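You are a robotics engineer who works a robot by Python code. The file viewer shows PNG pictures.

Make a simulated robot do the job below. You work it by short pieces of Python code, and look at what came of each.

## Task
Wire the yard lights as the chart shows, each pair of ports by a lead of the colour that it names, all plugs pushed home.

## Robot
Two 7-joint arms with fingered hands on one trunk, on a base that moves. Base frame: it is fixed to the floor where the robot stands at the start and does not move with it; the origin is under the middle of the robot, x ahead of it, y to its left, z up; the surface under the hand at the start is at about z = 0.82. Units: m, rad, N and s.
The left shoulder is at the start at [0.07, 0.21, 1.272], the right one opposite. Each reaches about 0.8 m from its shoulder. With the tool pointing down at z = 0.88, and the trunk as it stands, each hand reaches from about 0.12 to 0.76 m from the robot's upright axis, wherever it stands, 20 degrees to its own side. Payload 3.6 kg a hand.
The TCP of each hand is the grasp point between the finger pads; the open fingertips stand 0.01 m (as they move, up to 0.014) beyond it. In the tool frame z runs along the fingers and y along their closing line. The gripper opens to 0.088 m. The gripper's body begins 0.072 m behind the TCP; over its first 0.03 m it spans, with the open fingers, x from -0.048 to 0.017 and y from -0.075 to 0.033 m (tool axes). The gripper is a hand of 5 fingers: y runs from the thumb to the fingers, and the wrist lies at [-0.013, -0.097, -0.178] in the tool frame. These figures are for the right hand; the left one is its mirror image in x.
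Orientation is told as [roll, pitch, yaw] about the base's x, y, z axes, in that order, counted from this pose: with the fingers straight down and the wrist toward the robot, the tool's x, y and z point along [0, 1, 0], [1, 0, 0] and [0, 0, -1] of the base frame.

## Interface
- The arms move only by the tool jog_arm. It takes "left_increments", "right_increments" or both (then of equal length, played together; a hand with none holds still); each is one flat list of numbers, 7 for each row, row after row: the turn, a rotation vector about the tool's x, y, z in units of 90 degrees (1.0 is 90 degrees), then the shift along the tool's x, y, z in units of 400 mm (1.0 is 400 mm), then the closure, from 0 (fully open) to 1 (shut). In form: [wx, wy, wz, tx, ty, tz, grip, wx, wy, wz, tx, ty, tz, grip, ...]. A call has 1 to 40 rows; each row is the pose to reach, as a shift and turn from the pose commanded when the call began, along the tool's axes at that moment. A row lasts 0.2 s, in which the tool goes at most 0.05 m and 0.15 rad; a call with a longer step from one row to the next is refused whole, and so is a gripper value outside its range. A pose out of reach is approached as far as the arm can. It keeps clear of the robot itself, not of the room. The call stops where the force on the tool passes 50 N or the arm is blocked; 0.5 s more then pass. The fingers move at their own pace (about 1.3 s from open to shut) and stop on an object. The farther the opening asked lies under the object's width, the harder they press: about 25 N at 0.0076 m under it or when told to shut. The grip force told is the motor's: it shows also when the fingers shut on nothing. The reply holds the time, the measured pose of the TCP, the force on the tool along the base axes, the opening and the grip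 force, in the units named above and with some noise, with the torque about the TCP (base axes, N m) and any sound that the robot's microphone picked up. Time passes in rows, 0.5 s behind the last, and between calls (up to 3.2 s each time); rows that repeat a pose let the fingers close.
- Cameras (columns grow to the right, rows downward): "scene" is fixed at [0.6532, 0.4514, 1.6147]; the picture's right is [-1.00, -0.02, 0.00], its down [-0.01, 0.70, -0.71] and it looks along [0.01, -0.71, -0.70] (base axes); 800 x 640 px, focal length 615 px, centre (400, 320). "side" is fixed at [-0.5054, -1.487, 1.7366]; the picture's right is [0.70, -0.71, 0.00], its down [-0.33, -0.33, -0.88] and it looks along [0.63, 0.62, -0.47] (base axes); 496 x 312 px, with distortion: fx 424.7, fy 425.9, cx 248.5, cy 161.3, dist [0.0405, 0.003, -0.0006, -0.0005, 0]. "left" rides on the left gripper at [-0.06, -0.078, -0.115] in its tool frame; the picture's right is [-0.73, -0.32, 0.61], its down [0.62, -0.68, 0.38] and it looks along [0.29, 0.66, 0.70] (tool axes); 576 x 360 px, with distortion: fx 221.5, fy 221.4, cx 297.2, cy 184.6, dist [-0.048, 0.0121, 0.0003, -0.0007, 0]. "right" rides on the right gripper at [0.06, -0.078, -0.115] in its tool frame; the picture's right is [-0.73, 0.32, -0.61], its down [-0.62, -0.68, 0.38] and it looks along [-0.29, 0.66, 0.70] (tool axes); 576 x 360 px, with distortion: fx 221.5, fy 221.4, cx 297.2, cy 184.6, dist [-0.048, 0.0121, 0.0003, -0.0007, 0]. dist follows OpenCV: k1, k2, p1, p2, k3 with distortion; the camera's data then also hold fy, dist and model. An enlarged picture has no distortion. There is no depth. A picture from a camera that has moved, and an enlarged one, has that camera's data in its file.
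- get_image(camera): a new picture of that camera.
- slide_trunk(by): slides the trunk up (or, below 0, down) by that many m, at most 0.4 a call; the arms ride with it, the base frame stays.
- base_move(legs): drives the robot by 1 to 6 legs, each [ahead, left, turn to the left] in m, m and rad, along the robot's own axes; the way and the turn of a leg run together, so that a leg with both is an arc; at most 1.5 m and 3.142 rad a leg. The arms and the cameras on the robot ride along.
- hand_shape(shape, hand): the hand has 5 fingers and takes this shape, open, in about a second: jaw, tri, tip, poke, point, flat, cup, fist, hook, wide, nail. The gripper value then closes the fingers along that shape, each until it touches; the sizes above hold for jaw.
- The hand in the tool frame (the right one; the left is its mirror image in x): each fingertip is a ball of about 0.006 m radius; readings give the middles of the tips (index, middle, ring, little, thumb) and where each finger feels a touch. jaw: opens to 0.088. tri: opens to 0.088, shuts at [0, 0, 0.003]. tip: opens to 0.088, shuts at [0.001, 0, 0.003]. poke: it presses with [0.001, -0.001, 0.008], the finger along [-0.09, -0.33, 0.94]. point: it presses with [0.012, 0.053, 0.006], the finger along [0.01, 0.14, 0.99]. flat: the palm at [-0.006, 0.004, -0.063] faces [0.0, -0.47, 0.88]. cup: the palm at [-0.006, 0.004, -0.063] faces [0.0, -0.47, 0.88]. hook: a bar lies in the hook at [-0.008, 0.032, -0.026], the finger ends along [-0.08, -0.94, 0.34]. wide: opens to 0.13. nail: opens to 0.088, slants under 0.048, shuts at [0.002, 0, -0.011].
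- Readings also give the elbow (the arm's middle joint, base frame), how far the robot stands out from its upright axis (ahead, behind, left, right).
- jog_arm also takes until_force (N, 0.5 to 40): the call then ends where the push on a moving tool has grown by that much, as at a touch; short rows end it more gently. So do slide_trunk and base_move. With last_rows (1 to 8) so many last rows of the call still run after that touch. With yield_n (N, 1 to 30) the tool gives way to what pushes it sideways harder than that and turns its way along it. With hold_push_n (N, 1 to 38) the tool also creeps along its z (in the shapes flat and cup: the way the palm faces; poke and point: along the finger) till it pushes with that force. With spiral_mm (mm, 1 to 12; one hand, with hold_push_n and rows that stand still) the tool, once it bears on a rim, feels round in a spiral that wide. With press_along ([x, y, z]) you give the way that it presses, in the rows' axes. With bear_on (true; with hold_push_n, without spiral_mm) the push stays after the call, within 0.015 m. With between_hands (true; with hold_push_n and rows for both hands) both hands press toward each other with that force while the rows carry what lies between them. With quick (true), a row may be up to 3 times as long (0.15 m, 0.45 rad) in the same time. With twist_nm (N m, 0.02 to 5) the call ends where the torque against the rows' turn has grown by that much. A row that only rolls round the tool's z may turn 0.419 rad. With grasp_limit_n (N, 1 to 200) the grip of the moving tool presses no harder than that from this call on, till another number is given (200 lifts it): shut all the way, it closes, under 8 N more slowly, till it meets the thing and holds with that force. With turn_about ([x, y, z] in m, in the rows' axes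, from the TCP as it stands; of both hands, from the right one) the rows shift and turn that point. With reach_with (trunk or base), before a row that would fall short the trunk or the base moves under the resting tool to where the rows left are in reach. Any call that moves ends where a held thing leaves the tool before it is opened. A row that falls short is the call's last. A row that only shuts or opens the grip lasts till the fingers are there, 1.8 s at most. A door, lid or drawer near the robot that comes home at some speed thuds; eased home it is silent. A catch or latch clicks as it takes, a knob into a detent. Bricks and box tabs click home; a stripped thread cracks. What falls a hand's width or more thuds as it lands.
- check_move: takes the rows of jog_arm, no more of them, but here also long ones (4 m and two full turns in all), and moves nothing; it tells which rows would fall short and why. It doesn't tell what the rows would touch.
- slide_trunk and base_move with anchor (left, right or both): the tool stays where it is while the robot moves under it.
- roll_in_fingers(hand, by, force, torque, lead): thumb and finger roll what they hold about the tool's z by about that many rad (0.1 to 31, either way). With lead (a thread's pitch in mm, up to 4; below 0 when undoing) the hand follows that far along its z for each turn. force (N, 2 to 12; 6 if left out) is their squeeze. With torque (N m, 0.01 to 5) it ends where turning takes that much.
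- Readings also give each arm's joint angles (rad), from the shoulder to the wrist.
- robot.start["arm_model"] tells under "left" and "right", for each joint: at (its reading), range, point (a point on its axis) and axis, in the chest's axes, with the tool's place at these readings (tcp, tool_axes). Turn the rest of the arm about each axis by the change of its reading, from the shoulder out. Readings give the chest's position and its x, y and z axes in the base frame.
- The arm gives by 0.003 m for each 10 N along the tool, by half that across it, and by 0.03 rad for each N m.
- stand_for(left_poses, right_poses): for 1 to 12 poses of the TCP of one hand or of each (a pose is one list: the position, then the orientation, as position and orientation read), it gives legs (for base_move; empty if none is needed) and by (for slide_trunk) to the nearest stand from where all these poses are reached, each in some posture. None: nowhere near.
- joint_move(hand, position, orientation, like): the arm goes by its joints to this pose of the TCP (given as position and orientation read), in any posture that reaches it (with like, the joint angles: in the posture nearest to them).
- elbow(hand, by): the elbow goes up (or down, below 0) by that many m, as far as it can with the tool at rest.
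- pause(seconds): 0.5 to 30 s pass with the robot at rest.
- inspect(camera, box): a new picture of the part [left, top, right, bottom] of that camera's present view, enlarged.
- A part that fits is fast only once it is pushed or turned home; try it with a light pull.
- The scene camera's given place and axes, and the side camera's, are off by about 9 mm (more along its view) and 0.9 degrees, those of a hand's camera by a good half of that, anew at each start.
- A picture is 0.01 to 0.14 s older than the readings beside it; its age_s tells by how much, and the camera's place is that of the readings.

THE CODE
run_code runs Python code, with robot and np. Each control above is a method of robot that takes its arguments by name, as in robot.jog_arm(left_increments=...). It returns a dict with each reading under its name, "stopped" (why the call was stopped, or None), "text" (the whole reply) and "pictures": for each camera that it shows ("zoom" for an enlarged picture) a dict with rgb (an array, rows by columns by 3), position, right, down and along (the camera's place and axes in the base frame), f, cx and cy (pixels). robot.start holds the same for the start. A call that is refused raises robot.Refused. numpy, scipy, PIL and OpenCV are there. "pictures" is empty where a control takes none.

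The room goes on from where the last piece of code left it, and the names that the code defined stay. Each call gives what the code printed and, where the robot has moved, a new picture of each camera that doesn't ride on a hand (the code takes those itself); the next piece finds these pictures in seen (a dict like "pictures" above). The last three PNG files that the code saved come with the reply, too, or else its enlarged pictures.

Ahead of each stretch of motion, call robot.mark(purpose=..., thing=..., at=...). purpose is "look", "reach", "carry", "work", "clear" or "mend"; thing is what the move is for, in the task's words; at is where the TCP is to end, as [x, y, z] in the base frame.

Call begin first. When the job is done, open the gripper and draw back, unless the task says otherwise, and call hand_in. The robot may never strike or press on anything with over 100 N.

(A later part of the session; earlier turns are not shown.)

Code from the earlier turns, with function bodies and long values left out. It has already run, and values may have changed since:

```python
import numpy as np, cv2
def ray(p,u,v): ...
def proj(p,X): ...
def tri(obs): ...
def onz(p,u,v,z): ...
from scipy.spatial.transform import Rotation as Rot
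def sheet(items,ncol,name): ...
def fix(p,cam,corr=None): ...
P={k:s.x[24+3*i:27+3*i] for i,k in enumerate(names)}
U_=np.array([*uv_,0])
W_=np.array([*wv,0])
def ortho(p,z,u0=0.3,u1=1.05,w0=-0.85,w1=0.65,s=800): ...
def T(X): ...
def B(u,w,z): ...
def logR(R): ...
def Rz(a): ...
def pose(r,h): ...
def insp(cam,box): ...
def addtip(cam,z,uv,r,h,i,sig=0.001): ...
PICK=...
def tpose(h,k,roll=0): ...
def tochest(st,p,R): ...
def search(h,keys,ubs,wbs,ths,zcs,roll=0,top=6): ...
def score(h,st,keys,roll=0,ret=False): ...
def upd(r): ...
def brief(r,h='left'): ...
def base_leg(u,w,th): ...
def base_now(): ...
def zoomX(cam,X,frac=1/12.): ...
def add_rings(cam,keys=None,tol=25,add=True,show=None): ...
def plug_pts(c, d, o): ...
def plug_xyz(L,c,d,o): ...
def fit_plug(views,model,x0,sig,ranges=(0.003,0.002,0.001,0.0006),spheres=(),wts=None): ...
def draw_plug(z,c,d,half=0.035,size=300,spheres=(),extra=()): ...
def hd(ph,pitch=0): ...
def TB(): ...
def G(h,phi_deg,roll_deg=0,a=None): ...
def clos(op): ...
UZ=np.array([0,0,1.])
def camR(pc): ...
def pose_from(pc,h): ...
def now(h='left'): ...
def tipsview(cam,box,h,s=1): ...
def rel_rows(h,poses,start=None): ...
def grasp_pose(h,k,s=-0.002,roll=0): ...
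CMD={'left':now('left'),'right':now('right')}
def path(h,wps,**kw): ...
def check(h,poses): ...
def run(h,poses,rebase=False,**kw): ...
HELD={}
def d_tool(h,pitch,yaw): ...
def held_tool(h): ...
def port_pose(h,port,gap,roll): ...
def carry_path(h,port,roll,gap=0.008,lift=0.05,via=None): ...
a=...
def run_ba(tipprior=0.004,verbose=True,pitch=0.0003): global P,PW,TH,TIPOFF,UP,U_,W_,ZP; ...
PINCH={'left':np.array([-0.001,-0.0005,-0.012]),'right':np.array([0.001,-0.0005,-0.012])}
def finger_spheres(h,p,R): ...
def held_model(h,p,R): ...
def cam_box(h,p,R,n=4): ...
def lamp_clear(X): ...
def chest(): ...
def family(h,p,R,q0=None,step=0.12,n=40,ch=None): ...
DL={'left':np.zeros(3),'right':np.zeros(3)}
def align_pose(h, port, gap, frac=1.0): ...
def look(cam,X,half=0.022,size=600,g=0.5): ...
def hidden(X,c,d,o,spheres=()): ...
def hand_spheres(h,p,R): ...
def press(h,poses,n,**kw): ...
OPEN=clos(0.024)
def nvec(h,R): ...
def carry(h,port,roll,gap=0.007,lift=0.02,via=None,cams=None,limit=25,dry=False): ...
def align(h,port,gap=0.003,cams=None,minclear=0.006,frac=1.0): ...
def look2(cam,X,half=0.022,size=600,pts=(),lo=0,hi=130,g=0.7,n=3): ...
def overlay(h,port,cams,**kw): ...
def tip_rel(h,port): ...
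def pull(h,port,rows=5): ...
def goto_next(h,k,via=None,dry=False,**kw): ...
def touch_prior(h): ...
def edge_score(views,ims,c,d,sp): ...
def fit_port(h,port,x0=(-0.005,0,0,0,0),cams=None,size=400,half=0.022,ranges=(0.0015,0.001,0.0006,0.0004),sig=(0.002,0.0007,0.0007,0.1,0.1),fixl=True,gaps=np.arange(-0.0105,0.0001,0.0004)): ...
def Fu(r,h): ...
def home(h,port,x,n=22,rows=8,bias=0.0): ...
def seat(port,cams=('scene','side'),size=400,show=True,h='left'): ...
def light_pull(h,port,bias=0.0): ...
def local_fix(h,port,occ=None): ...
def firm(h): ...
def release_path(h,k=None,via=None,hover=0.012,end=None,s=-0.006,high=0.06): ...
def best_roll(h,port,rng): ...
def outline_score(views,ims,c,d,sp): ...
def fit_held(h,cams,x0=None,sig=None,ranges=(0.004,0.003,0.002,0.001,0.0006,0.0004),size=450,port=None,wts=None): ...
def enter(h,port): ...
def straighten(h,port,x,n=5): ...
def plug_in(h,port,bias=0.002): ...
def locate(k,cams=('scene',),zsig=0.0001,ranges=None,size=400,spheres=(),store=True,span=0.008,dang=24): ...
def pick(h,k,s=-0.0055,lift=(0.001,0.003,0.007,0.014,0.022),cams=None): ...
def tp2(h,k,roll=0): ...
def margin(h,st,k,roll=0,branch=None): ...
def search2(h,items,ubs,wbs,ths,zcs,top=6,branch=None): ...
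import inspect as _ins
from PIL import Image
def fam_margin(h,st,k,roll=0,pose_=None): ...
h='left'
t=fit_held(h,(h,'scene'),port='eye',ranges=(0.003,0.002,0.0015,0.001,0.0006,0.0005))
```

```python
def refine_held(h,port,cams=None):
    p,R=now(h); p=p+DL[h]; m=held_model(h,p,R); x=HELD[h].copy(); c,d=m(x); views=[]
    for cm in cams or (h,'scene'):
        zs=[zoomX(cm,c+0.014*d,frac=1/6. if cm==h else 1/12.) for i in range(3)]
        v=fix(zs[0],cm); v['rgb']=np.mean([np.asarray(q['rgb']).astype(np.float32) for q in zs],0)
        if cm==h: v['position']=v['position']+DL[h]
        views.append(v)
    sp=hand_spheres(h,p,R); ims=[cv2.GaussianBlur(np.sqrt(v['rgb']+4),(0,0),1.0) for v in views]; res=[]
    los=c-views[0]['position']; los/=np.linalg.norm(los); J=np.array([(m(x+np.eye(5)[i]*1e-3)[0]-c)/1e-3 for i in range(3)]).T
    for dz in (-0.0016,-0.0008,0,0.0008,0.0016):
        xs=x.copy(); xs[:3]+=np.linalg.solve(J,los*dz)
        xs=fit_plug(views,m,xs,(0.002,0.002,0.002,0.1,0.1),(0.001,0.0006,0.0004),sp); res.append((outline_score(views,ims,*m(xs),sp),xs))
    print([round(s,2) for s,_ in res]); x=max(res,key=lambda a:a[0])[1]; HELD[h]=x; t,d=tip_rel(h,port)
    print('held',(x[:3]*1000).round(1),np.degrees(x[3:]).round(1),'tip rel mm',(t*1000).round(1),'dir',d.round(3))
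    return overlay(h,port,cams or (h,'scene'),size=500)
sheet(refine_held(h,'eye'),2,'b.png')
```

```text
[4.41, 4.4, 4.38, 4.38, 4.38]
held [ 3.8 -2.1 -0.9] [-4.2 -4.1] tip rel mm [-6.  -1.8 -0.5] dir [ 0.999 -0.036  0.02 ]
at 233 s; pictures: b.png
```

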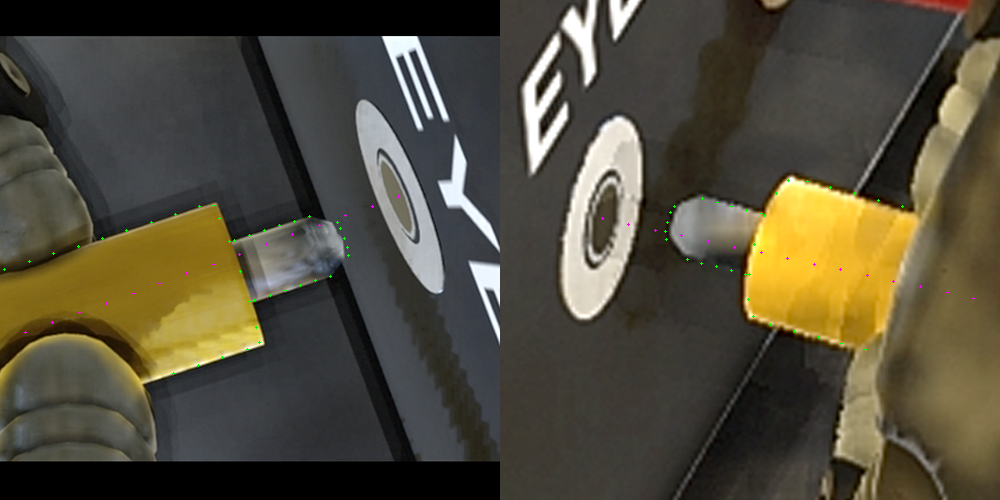

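```python
plug_in(h,'eye')
```

```text
t 234.6 stop stopped in row 8 (left hand): the force on the tool changed by as much as was asked; the commanded pose now lies on the row's line, as far along as the tool got tcp(u,w,z) [ 0.8718 -0.1878  0.857 ] F [ 1.  -1.7  0.5] open 0.0041 grip 24.5 q [0.323, 0.792, -0.382, 1.421, 0.539, -1.264, 2.539]
   left_touch: [[-0.0006, 0.0043, -0.0067], -, -, -, [-0.0019, -0.0092, -0.0072]] | left joints allow a turn about the tool's z of: [3.491, -1.222] | stopped in row 8 (left hand): the force on the tool changed by as much as was asked; the commanded pose now lies on the row's line, as far along as the tool got
   now [ 0.8703 -0.1889  0.8582] now-cmd mm [-4.3 -0.   0.9] deg [-0.1  -0.16 -0.18]
rings {'dusk': 47, 'eye': 22, 'out1': 19} DL mm [ 0.5 -0.2  0.4] res 0.35
scan -5.7 gap,w,z mm [-5.78  0.19 -0.28] yaw,pitch [-1.3 -0.3] body centre rel mm [-19.3   0.6  -0.2]
t 236.6 stop None tcp(u,w,z) [ 0.8792 -0.1893  0.8588] F [-16.3   0.6  -1.4] open 0.0048 grip 25.1 q [0.372, 0.768, -0.393, 1.354, 0.539, -1.262, 2.503]
   left_mean force: [-10.89, 4.53, -0.14] | left_touch: [[-0.0009, 0.0039, -0.0056], -, -, -, [-0.0011, -0.0079, -0.0081]] | right_mean force: [0.12, -0.15, 0.12] | left joints allow a turn about the tool's z of: [1.745, -1.396] | heard: snap
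   now [ 0.8797 -0.1882  0.8581] now-cmd mm [ 9.4  2.8 -1.4] deg [0.11 0.23 0.15]
rings {'dusk': 46, 'eye': 20, 'out1': 15} DL mm [-0.2 -1.5  1.1] res 0.27
scan -0.1 gap,w,z mm [-0.55  0.11  0.49] yaw,pitch [-0.1  2.8] body centre rel mm [-14.    0.1  -0.2]
t 237.5 stop None tcp(u,w,z) [ 0.8793 -0.1895  0.8583] F [-0.8  2.6  1. ] open 0.0047 grip 24.7 q [0.354, 0.773, -0.386, 1.379, 0.536, -1.264, 2.517]
   left_touch: [[-0.0021, 0.0042, -0.0069], -, -, -, [-0.0021, -0.0082, -0.0088]] | left joints allow a turn about the tool's z of: [1.745, -1.571]
   now [ 0.8784 -0.1882  0.8578] now-cmd mm [ 6.5 -0.2  0.1] deg [-0.14 -0.22  0.01]
t 238.8 stop None tcp(u,w,z) [ 0.878  -0.1893  0.8572] F [-1.2  0.6 -0.8] open 0.0047 grip 10.5 q [0.351, 0.777, -0.384, 1.384, 0.538, -1.264, 2.517]
   left_touch: [[-0.0021, 0.0035, -0.0064], -, -, -, [-0.0019, -0.0078, -0.0091]] | left joints allow a turn about the tool's z of: [1.745, -1.571]
   now [ 0.8773 -0.1896  0.8583] now-cmd mm [ 0.4 -1.4  0.5] deg [-0.1   0.01 -0.05]
rings {'dusk': 48, 'eye': 21, 'out1': 18} DL mm [ 0.5 -0.4  0.9] res 0.09
scan -0.1 gap,w,z mm [-0.55  0.06  0.51] yaw,pitch [0.9 2.8] body centre rel mm [-14.   -0.2  -0.2]
OK
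at 239 s; pictures: scene, side, a.png
```

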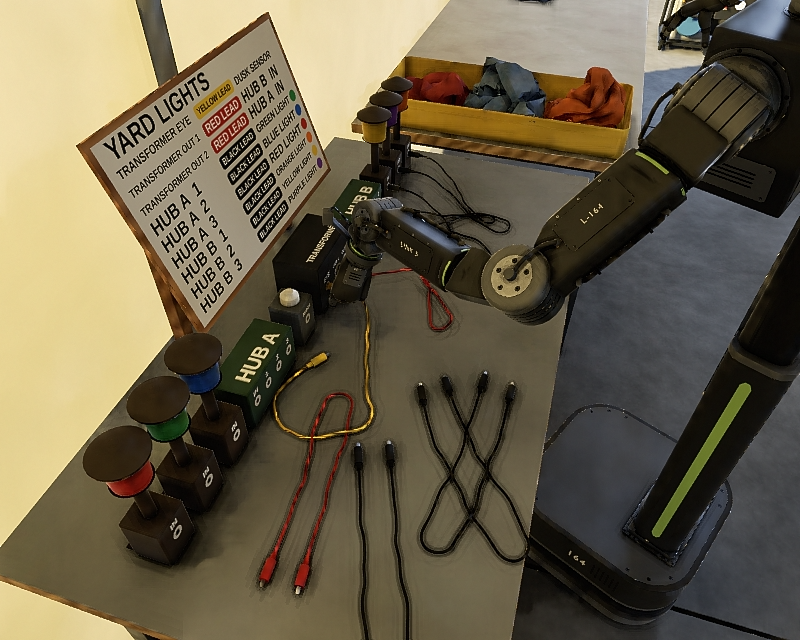

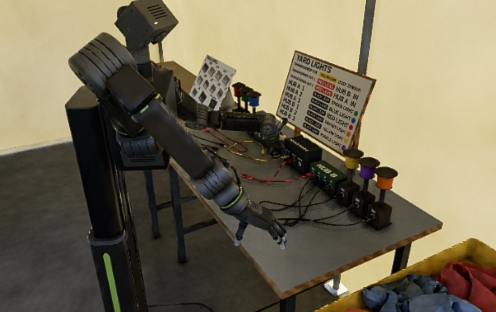

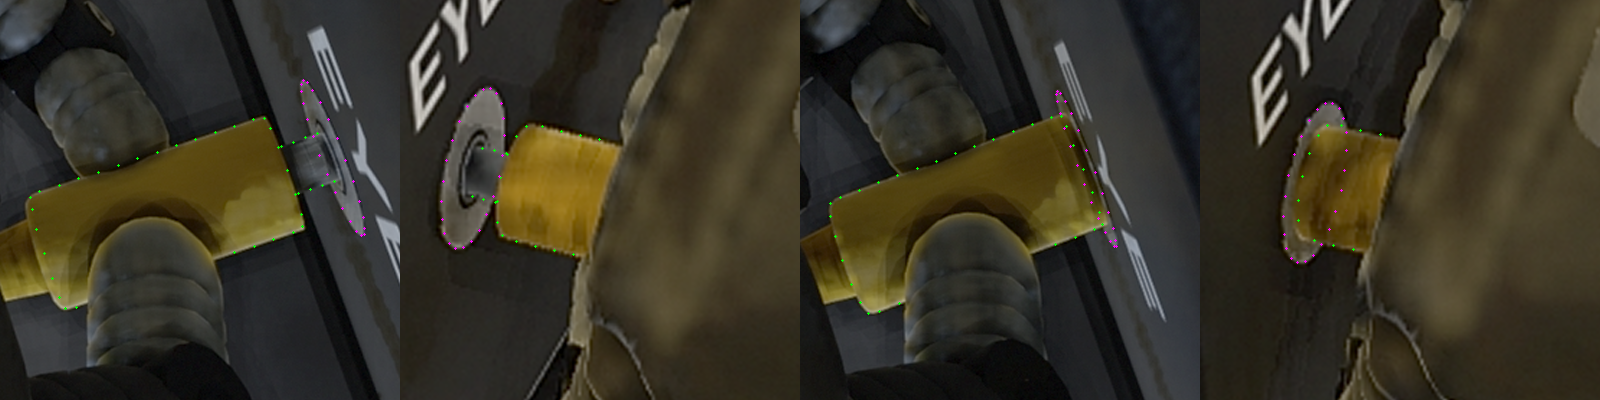

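```python
pic=seen['scene']
o=ortho(fix(pic,'scene'),0.8275,0.66,0.92,-0.15,0.38,2000); Image.fromarray(o).save('b.png')
f=fix(pic,'scene'); 
a=T(onz(f,(319,360),0.8275)) if True else None
print(a,T(onz(f,(328,354),0.8275)),T(onz(f,(309,365),0.8275)))
```

```text
Traceback (most recent call last):
  File "code113", line 4, in <module>
    a=T(onz(f,(319,360),0.8275)) if True else None
        ~~~^^^^^^^^^^^^^^^^^^^^
TypeError: onz() missing 1 required positional argument: 'z'
at 239 s; pictures: b.png
```

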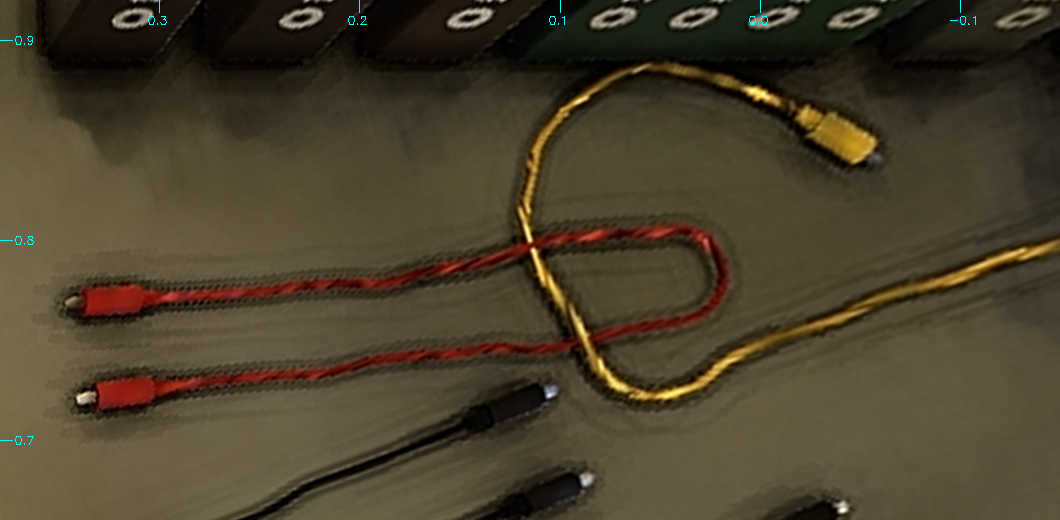

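```python
PICK['Y1']=(0.850,-0.040,-118,0.8275)
t=locate('Y1',('scene','side'),size=500,dang=12)
X=B(*PICK['Y1'][:2],0.8275)
t+=[look2('scene',X+0.02*W_,half=0.07,size=500,hi=200),look2('side',X+0.02*W_,half=0.09,size=500,hi=200)]
sheet(t,2,'a.png')
Image.fromarray(np.asarray(robot.get_image(camera=h)['pictures'][h]['rgb'])).resize((1152,720)).save('b.png')
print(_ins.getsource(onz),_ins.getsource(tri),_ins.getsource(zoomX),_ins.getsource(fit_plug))
```

```text
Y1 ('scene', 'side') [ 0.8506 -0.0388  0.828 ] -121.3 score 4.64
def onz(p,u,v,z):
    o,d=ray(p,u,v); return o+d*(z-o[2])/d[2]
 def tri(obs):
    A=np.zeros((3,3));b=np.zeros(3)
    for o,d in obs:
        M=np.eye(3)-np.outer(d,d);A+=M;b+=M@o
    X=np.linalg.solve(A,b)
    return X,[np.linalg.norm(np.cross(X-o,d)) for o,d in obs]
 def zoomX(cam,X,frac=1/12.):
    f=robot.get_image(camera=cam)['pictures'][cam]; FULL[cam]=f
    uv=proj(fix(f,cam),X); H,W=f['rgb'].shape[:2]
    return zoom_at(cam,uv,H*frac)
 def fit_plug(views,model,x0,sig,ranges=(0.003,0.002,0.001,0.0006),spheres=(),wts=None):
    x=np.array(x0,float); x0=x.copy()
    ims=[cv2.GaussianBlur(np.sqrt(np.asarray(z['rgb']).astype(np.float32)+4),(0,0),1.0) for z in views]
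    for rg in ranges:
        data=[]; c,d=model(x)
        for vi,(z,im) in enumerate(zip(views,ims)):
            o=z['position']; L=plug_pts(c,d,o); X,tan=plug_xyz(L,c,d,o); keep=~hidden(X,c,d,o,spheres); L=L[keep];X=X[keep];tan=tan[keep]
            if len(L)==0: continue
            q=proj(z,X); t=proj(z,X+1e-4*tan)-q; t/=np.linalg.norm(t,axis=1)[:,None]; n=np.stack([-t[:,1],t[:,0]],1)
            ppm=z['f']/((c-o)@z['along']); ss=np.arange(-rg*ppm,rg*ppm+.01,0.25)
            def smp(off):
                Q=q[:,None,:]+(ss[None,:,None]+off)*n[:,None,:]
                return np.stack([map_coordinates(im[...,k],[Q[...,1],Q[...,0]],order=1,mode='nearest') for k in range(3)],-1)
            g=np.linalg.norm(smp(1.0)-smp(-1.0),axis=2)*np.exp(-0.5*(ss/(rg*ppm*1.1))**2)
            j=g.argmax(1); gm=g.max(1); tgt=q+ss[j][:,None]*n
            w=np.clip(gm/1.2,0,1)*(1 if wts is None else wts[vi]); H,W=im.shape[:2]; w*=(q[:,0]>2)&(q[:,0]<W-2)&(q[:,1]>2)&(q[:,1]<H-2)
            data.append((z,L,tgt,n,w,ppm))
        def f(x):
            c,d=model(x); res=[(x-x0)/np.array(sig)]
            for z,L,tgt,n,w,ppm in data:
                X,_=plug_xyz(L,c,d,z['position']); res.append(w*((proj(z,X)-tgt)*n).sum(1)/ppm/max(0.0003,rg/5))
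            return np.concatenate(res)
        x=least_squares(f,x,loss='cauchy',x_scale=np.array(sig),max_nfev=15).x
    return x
at 239 s; pictures: a.png, b.png
```

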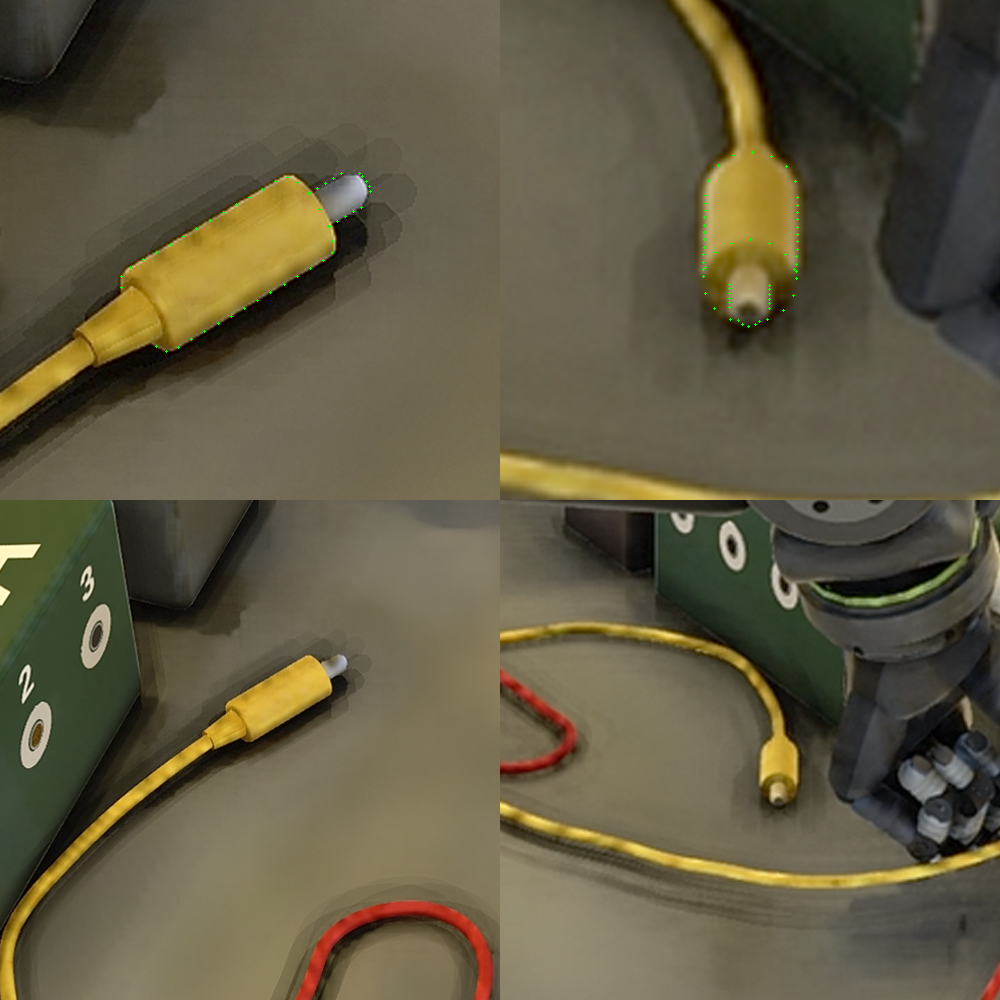

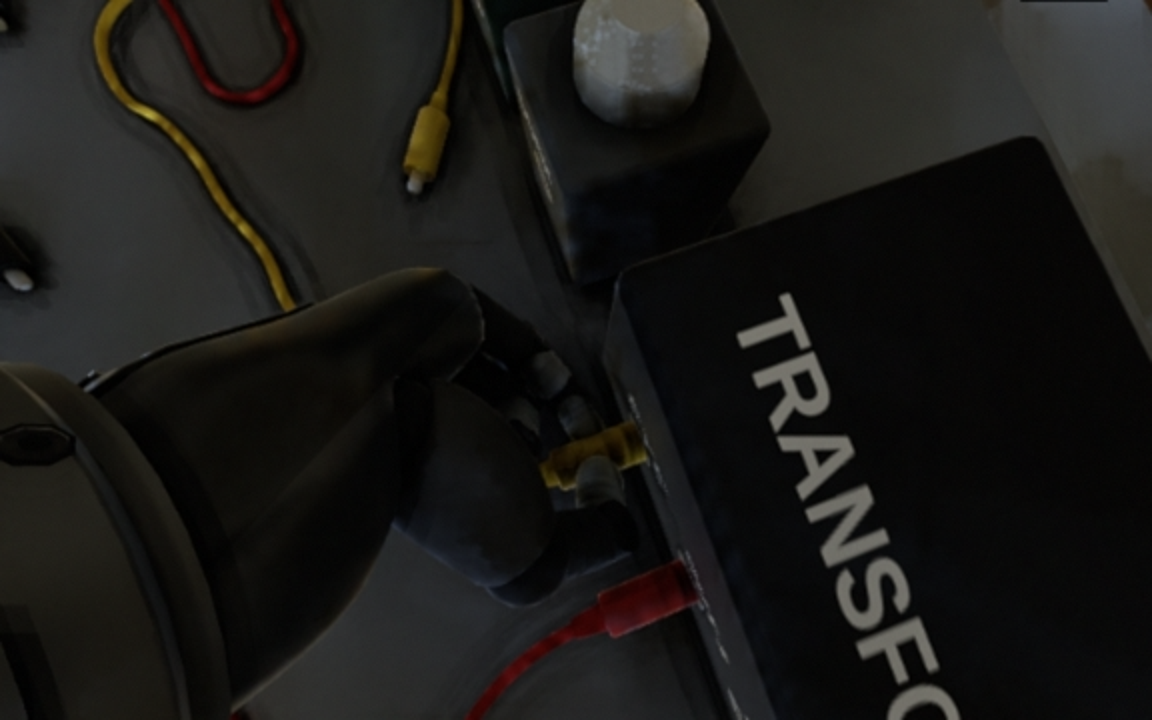

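```python
WIDE=1-0.047/0.088
Rk=G(h,-88,0); tipc=np.array([-0.003,0.0295,-0.010])
pk=B(0.8625,-0.0470,0.8288)-Rk@tipc; print(T(pk))
for via in ([(B(0.79,-0.12,0.925),G(h,-45,-20),OPEN)],[(B(0.79,-0.12,0.925),G(h,-50,-10),OPEN)],[]):
    ps=release_path(h,via=via,end=[(pk+0.085*UZ,Rk,WIDE)])
    print(len(ps),check(h,ps+[(pk+0.04*UZ,Rk,WIDE),(pk,Rk,WIDE),(pk-0.008*U_+0.008*W_,G(h,-105,0),OPEN)]))
```

```text
[ 0.83312024 -0.05095813  0.81877938]
21 left hand would fall short: row 20, 21, 22, 23, 24 (row 20: joint 1 at its end (1 is at the shoulder); short by 0.005 m and 0.035 rad; another posture of the arm reaches the last pose; with reach_with the robot looks for a place from which the rows are in reach)
left fingertips at the last pose, as now bent (base frame): [[0.788, -0.272, 0.828], [0.797, -0.242, 0.857], [0.803, -0.228, 0.854], [0.807, -0.218, 0.852], [0.773, -0.261, 0.829]]
21 every row is in reach
20 every row is in reach
at 239 s; pictures: scene, side
```

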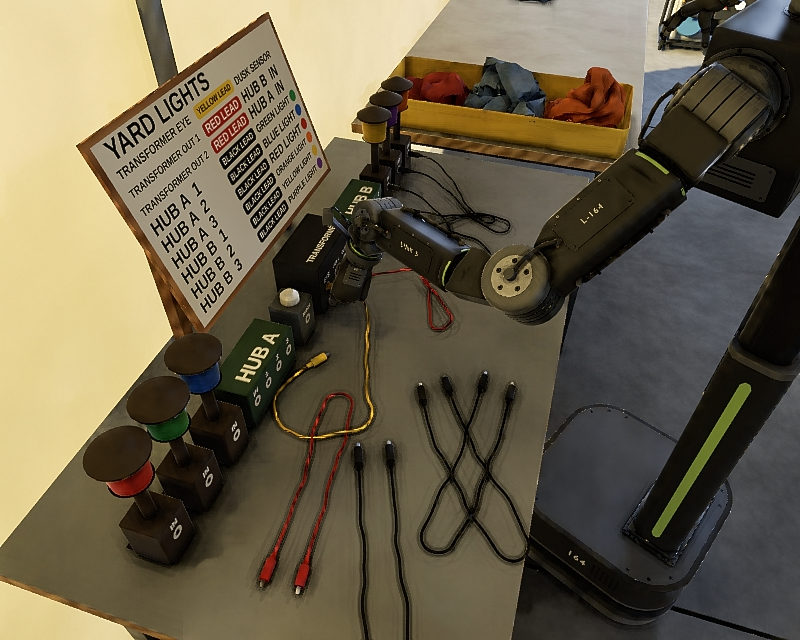

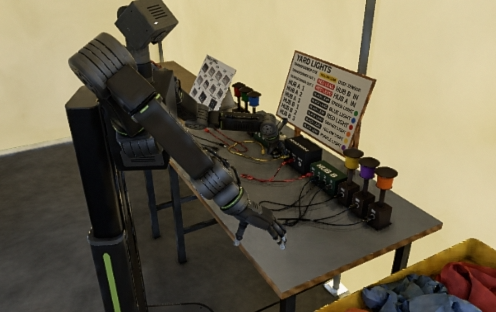

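```python
ps=release_path(h,via=[(B(0.79,-0.12,0.925),G(h,-50,-10),OPEN)],end=[(pk+0.075*UZ,Rk,WIDE)])
c=check(h,ps+[(pk+0.04*UZ,Rk,WIDE),(pk,Rk,WIDE),(pk-0.008*U_+0.008*W_,G(h,-105,0),OPEN)]); print(c)
if c=='every row is in reach':
    robot.mark(purpose='reach',thing='plug of the yellow lead',at=list(ps[-1][0]))
    r=run(h,ps); print(r[h+'_fingertips'])
    DL[h]=np.zeros(3)
    t=seat('eye')+locate('Y1',('scene',h),size=400,spheres=finger_spheres(h,*now(h)),dang=12)
    sheet(t,4,'a.png')
    pn,Rn=now(h); X=pn+Rn@np.array([0,0.03,-0.03])
    pl=[(B(0.8902,np.float64(w),z),(255,0,255)) for w in np.arange(-0.12,0.05,0.004) for z in (0.8213,)]
    sheet([look2('scene',X,half=0.07,size=700,hi=160),look2('side',X,half=0.07,size=700,hi=160)],2,'b.png')
```

```text
every row is in reach
t 244.2 stop None tcp(u,w,z) [ 0.8323 -0.053   0.8938] F [-0.7  0.6 -0.7] open 0.0458 grip 0.0 q [-0.271, 1.124, 0.051, 1.29, 1.868, -0.552, -0.07]
   left joints allow a turn about the tool's z of: [0.873, -0.175]
   now [ 0.8309 -0.0511  0.8933] now-cmd mm [-2.2 -0.2 -0.5] deg [-0.11  0.22  0.17]
[[-0.001, 0.0293, -0.0107], [0.0076, -0.0036, -0.0394], [0.021, -0.0061, -0.0459], [0.0307, -0.0073, -0.0519], [-0.0001, -0.03, -0.0114]]
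eye gap,w,z mm [-0.48 -0.15 -0.22] yaw,pitch [0.9 0.4]
Y1 ('scene', 'left') [ 0.8501 -0.0381  0.8289] -121.5 score 4.32
at 244 s; pictures: scene, side, a.png, b.png
```

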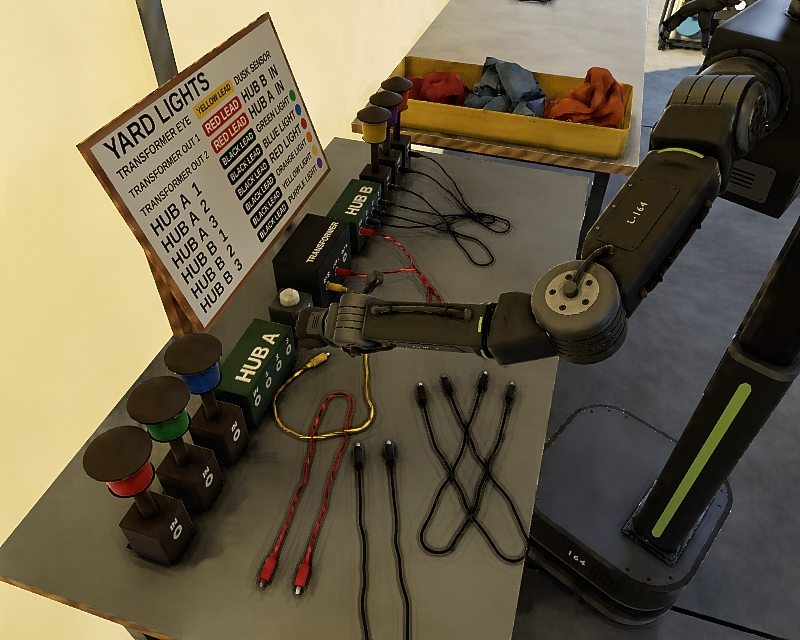

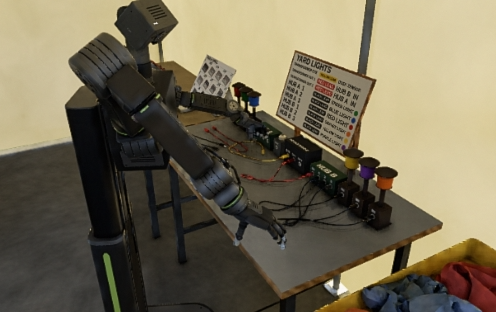

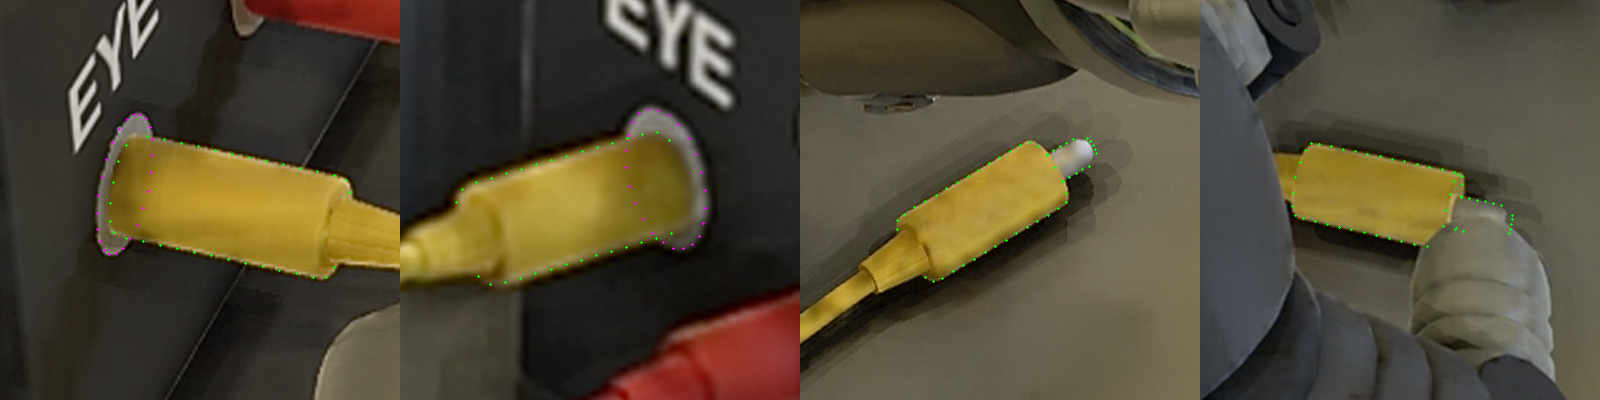

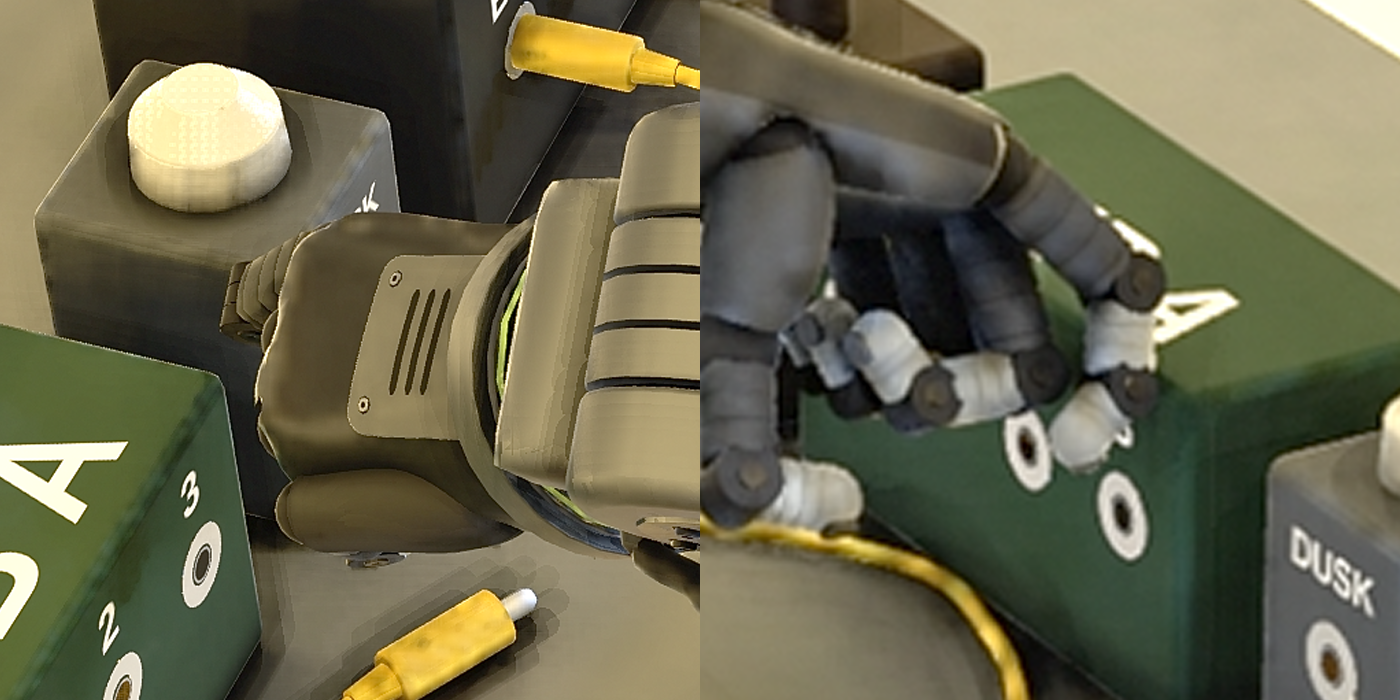

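```python
def tile_ray(cam,X,half,size,px):
    z=fix(zoomX(cam,X),cam); ppm=z['f']/((X-z['position'])@z['along']); s=size/(2*half*ppm); q=proj(z,X)+(np.array(px,float)-size/2)/s
    return ray(z,q[0],q[1])
def on_plane(od,p0,n): o,d=od; return o+d*((p0-o)@n)/(d@n)
pn,Rn=now(h); X=pn+Rn@np.array([0,0.03,-0.03])
for nm,px,x in [('PIP',(438,283),-0.008),('DIP',(436,392),-0.007),('tip',(380,440),-0.001),('thumbIP',(42,482),-0.008),('midPIP',(340,372),0.003),('midDIP',(233,398),0.003)]:
    Y=on_plane(tile_ray('side',X,0.07,700,px),pn+Rn@[x,0,0],Rn[:,0]); print(nm,(Rn.T@(Y-pn)).round(4),T(Y).round(4))
for nm,cam,px in [('hub top right','scene',(222,378)),('hub bottom right','scene',(261,640)),('hub top right','side',(510,400)),('dusk top left','side',(575,470)),('dusk top right','scene',(390,115))]:
    print(nm,T(on_plane(tile_ray(cam,X,0.07,700,px),P['A3'],U_)).round(4))
print('PIP outer scene',[(Rn.T@(on_plane(tile_ray('scene',X,0.07,700,(220,322)),pn+Rn@[x,0,0],Rn[:,0])-pn)).round(4) for x in (0,0.003)],[(Rn.T@(on_plane(tile_ray('scene',X,0.07,700,(220,322)),pn+Rn@[0,0,z],Rn[:,2])-pn)).round(4) for z in (-0.035,-0.04)])
```

```text
PIP [-0.008   0.0493 -0.0379] [ 0.8798 -0.0353  0.9293]
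DIP [-0.007   0.0422 -0.017 ] [ 0.873  -0.0461  0.9112]
tip [-0.001   0.0301 -0.011 ] [ 0.8608 -0.0449  0.9029]
thumbIP [-0.008  -0.0499 -0.0195] [ 0.781  -0.0491  0.9142]
midPIP [ 0.003   0.0281 -0.0265] [ 0.8584 -0.0331  0.9137]
midDIP [ 0.003   0.0028 -0.0268] [ 0.8331 -0.0339  0.9141]
hub top right [ 0.8902 -0.0333  0.9018]
hub bottom right [ 0.8902 -0.0319  0.8245]
hub top right [ 0.8902 -0.0466  0.9056]
dusk top left [ 0.8902 -0.0714  0.9002]
dusk top right [ 0.8902 -0.1193  0.9007]
PIP outer scene [array([-0.    ,  0.057 , -0.0327]), array([ 0.003 ,  0.0505, -0.0497])] [array([ 0.0004,  0.0561, -0.035 ]), array([ 0.0013,  0.0542, -0.04  ])]
at 244 s; pictures: 1962_zoom.png, 1964_zoom.png, 1966_zoom.png
```

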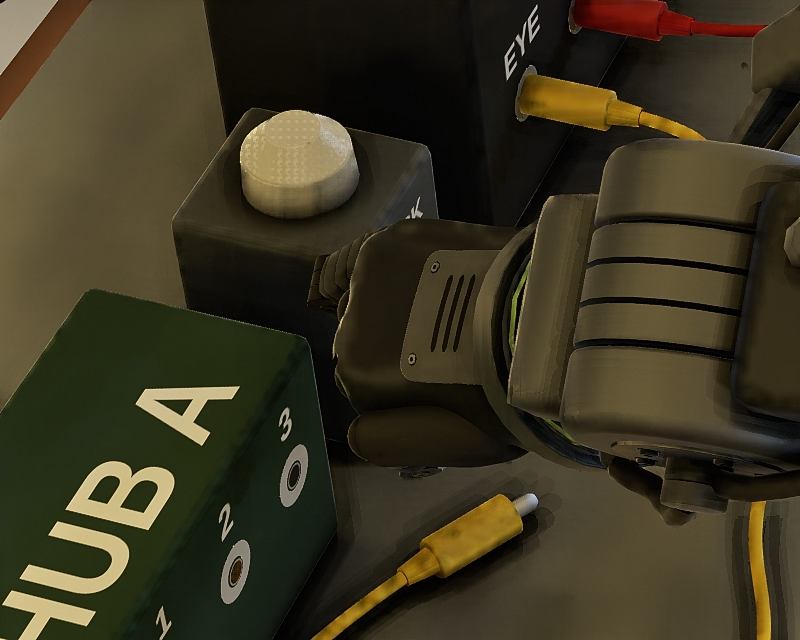

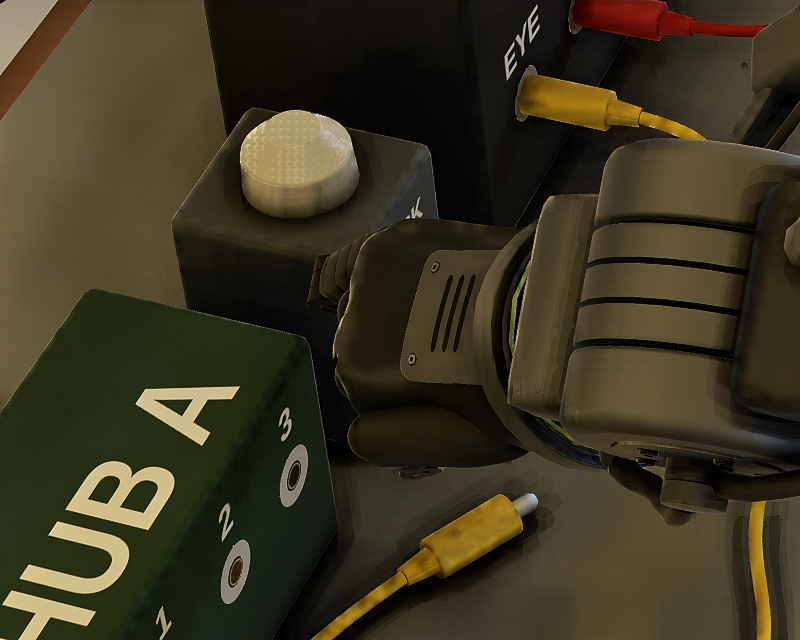

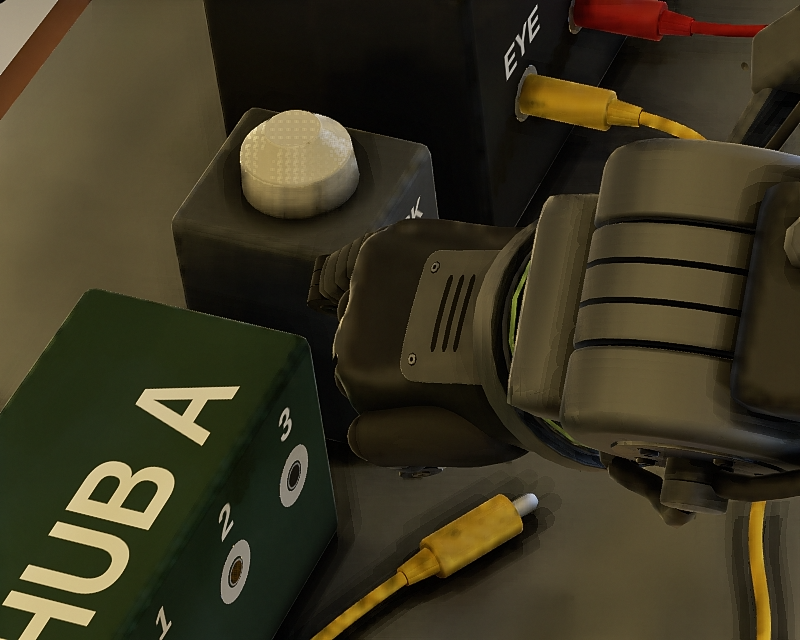

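```python
tipc=np.array([-0.001,0.0293,-0.0107]); pip=np.array([-0.001,0.0493,-0.0379])
Rk=G(h,-68,0); pk=B(0.8677,-0.0397,0.8292)-Rk@tipc; print(T(pk),'PIP outer u',T(pk+Rk@pip)[0]+0.0065)
ps=path(h,[(pk+0.058*UZ,Rk,WIDE),(pk+0.014*UZ,Rk,WIDE)],vp=0.02,vr=0.11,blend=0.25); ps+=[ps[-1]]
print([(round(T(p+R@pip)[0]+0.0065,4),round(T(p+R@pip)[2],3)) for p,R,_ in ps])
Re=G(h,-95,0); pe=B(0.828,-0.036,0.8290)-Re@PINCH[h]
c=check(h,ps+[(pk,Rk,WIDE),(pe,Re,OPEN)]); print(len(ps),c)
if c=='every row is in reach':
    robot.mark(purpose='reach',thing='plug of the yellow lead',at=list(pk))
    r=run(h,ps)
    pn,Rn=now(h); print('tip',T(pn+Rn@tipc).round(4),'PIP outer',T(pn+Rn@pip)[0]+0.0065)
    t=locate('Y1',(h,),size=500,spheres=finger_spheres(h,pn,Rn),dang=0,span=0.004)
    t+=[look2('side',pn+Rn@tipc,half=0.05,size=500,hi=160),look2('scene',pn+Rn@tipc,half=0.05,size=500,hi=160)]
    sheet(t,3,'a.png'); add_rings(h,add=False)
```

```text
[ 0.84240241 -0.05530166  0.81968159] PIP outer u 0.8871941869308219
[(np.float64(0.8884), np.float64(0.924)), (np.float64(0.8884), np.float64(0.919)), (np.float64(0.888), np.float64(0.915)), (np.float64(0.8873), np.float64(0.904)), (np.float64(0.8872), np.float64(0.887)), (np.float64(0.8872), np.float64(0.872)), (np.float64(0.8872), np.float64(0.866)), (np.float64(0.8872), np.float64(0.866))]
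8 every row is in reach
t 246.1 stop None tcp(u,w,z) [ 0.8427 -0.0575  0.8324] F [-0.1  0.4  0.1] open 0.0458 grip 0.0 q [-0.155, 1.086, -0.25, 1.292, 1.047, -0.239, 0.97]
   left joints allow a turn about the tool's z of: [0.0, -1.92]
   now [ 0.8411 -0.0559  0.8334] now-cmd mm [-1.3 -0.6 -0.3] deg [0.04 0.08 0.03]
tip [ 0.8664 -0.0403  0.8429] PIP outer 0.8859426679230561
Y1 ('left',) [ 0.8497 -0.0385  0.8275] -121.5 score 1.75
left {'blue': [-0.7, 0.8], 'AIN': [-0.8, 0.7], 'dusk': [-0.4, 0.8]}
at 246 s; pictures: scene, side, a.png
```

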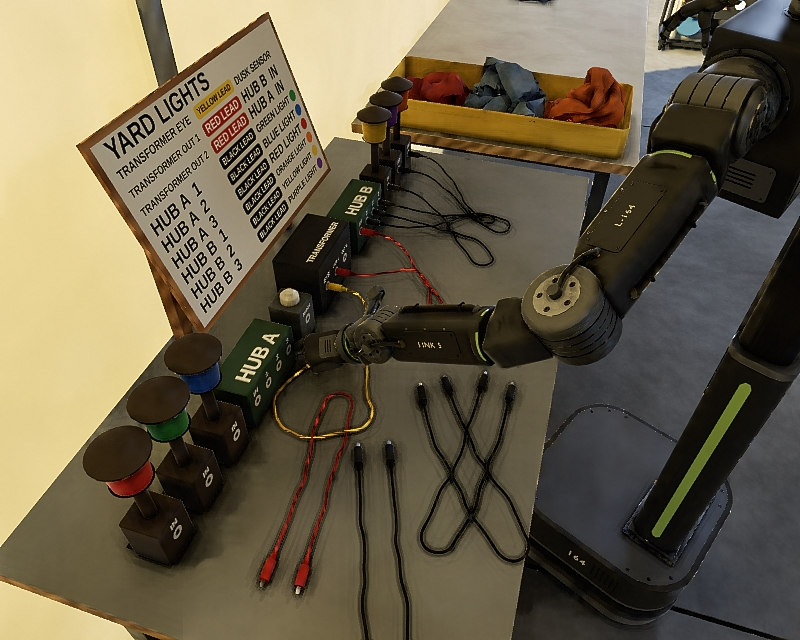

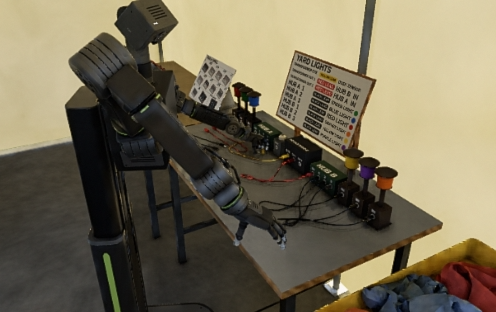

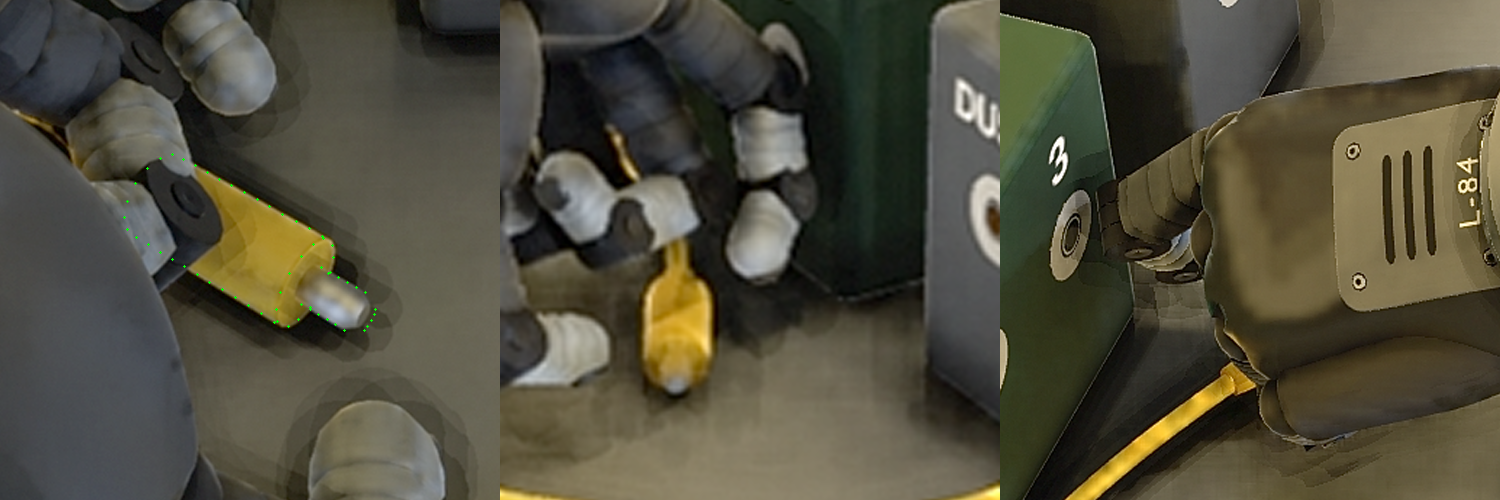

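```python
p0,R0c=CMD[h]; off=0.0005*U_+0.0005*W_
pl=pk+0.0038*UZ+off
Re=G(h,-96,0); pe=B(0.828,-0.036,0.8298)-Re@PINCH[h]
ps=[(pk+0.008*UZ+off,Rk,WIDE),(pl,Rk,WIDE)]
for f in (0.15,0.35,0.55,0.75,0.9,1.0):
    q=pl+(pe-pl)*f; q[2]=pl[2]+(pe[2]-pl[2])*f**2
    ps.append((q,Rk@Rot.from_rotvec(logR(Rk.T@Re)*f).as_matrix(),WIDE+(OPEN-WIDE)*min(1,f*1.15)))
ps+=[ps[-1]]
c=check(h,ps); print(c,T(pl),T(pe))
if c=='every row is in reach':
    robot.mark(purpose='reach',thing='plug of the yellow lead',at=list(pe))
    r=run(h,ps,until_force=3.0); print(r[h+'_fingertips'])
    pn,Rn=now(h); PICK['Y1']=(0.833,-0.037,-110,0.8275)
    t=locate('Y1',(h,),size=500,spheres=finger_spheres(h,pn,Rn),dang=24,span=0.008)
    t+=[look2('side',pn+Rn@PINCH[h],half=0.05,size=500,hi=160),look2('scene',pn+Rn@PINCH[h],half=0.07,size=500,hi=160)]
    sheet(t,3,'a.png')
```

```text
every row is in reach [ 0.84290241 -0.05480166  0.82348159] [ 0.82790176 -0.04171805  0.81919131]
t 247.5 stop stopped in row 4 (left hand): the force on the tool changed by as much as was asked; the commanded pose now lies on the row's line, as far along as the tool got tcp(u,w,z) [ 0.8422 -0.0575  0.8241] F [ 0.2 -0.6 -0.3] open 0.0233 grip 15.0 q [-0.07, 1.127, -0.415, 1.232, 1.302, -0.162, 0.77]
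   left joints allow a turn about the tool's z of: [0.0, -1.92] | stopped in row 4 (left hand): the force on the tool changed by as much as was asked; the commanded pose now lies on the row's line, as far along as the tool got
   now [ 0.8424 -0.058   0.8243] now-cmd mm [ 14.5 -16.3   5.1] deg [ 0.05  0.27 25.82]
[[-0.0027, 0.0133, -0.0136], [0.0068, -0.0028, -0.0452], [0.0216, -0.0052, -0.0508], [0.0294, -0.0058, -0.0566], [-0.0021, -0.0116, -0.0137]]
Y1 ('left',) [ 0.8329 -0.0406  0.8275] -116.6 score 0.77
at 249 s; pictures: scene, side, a.png
```

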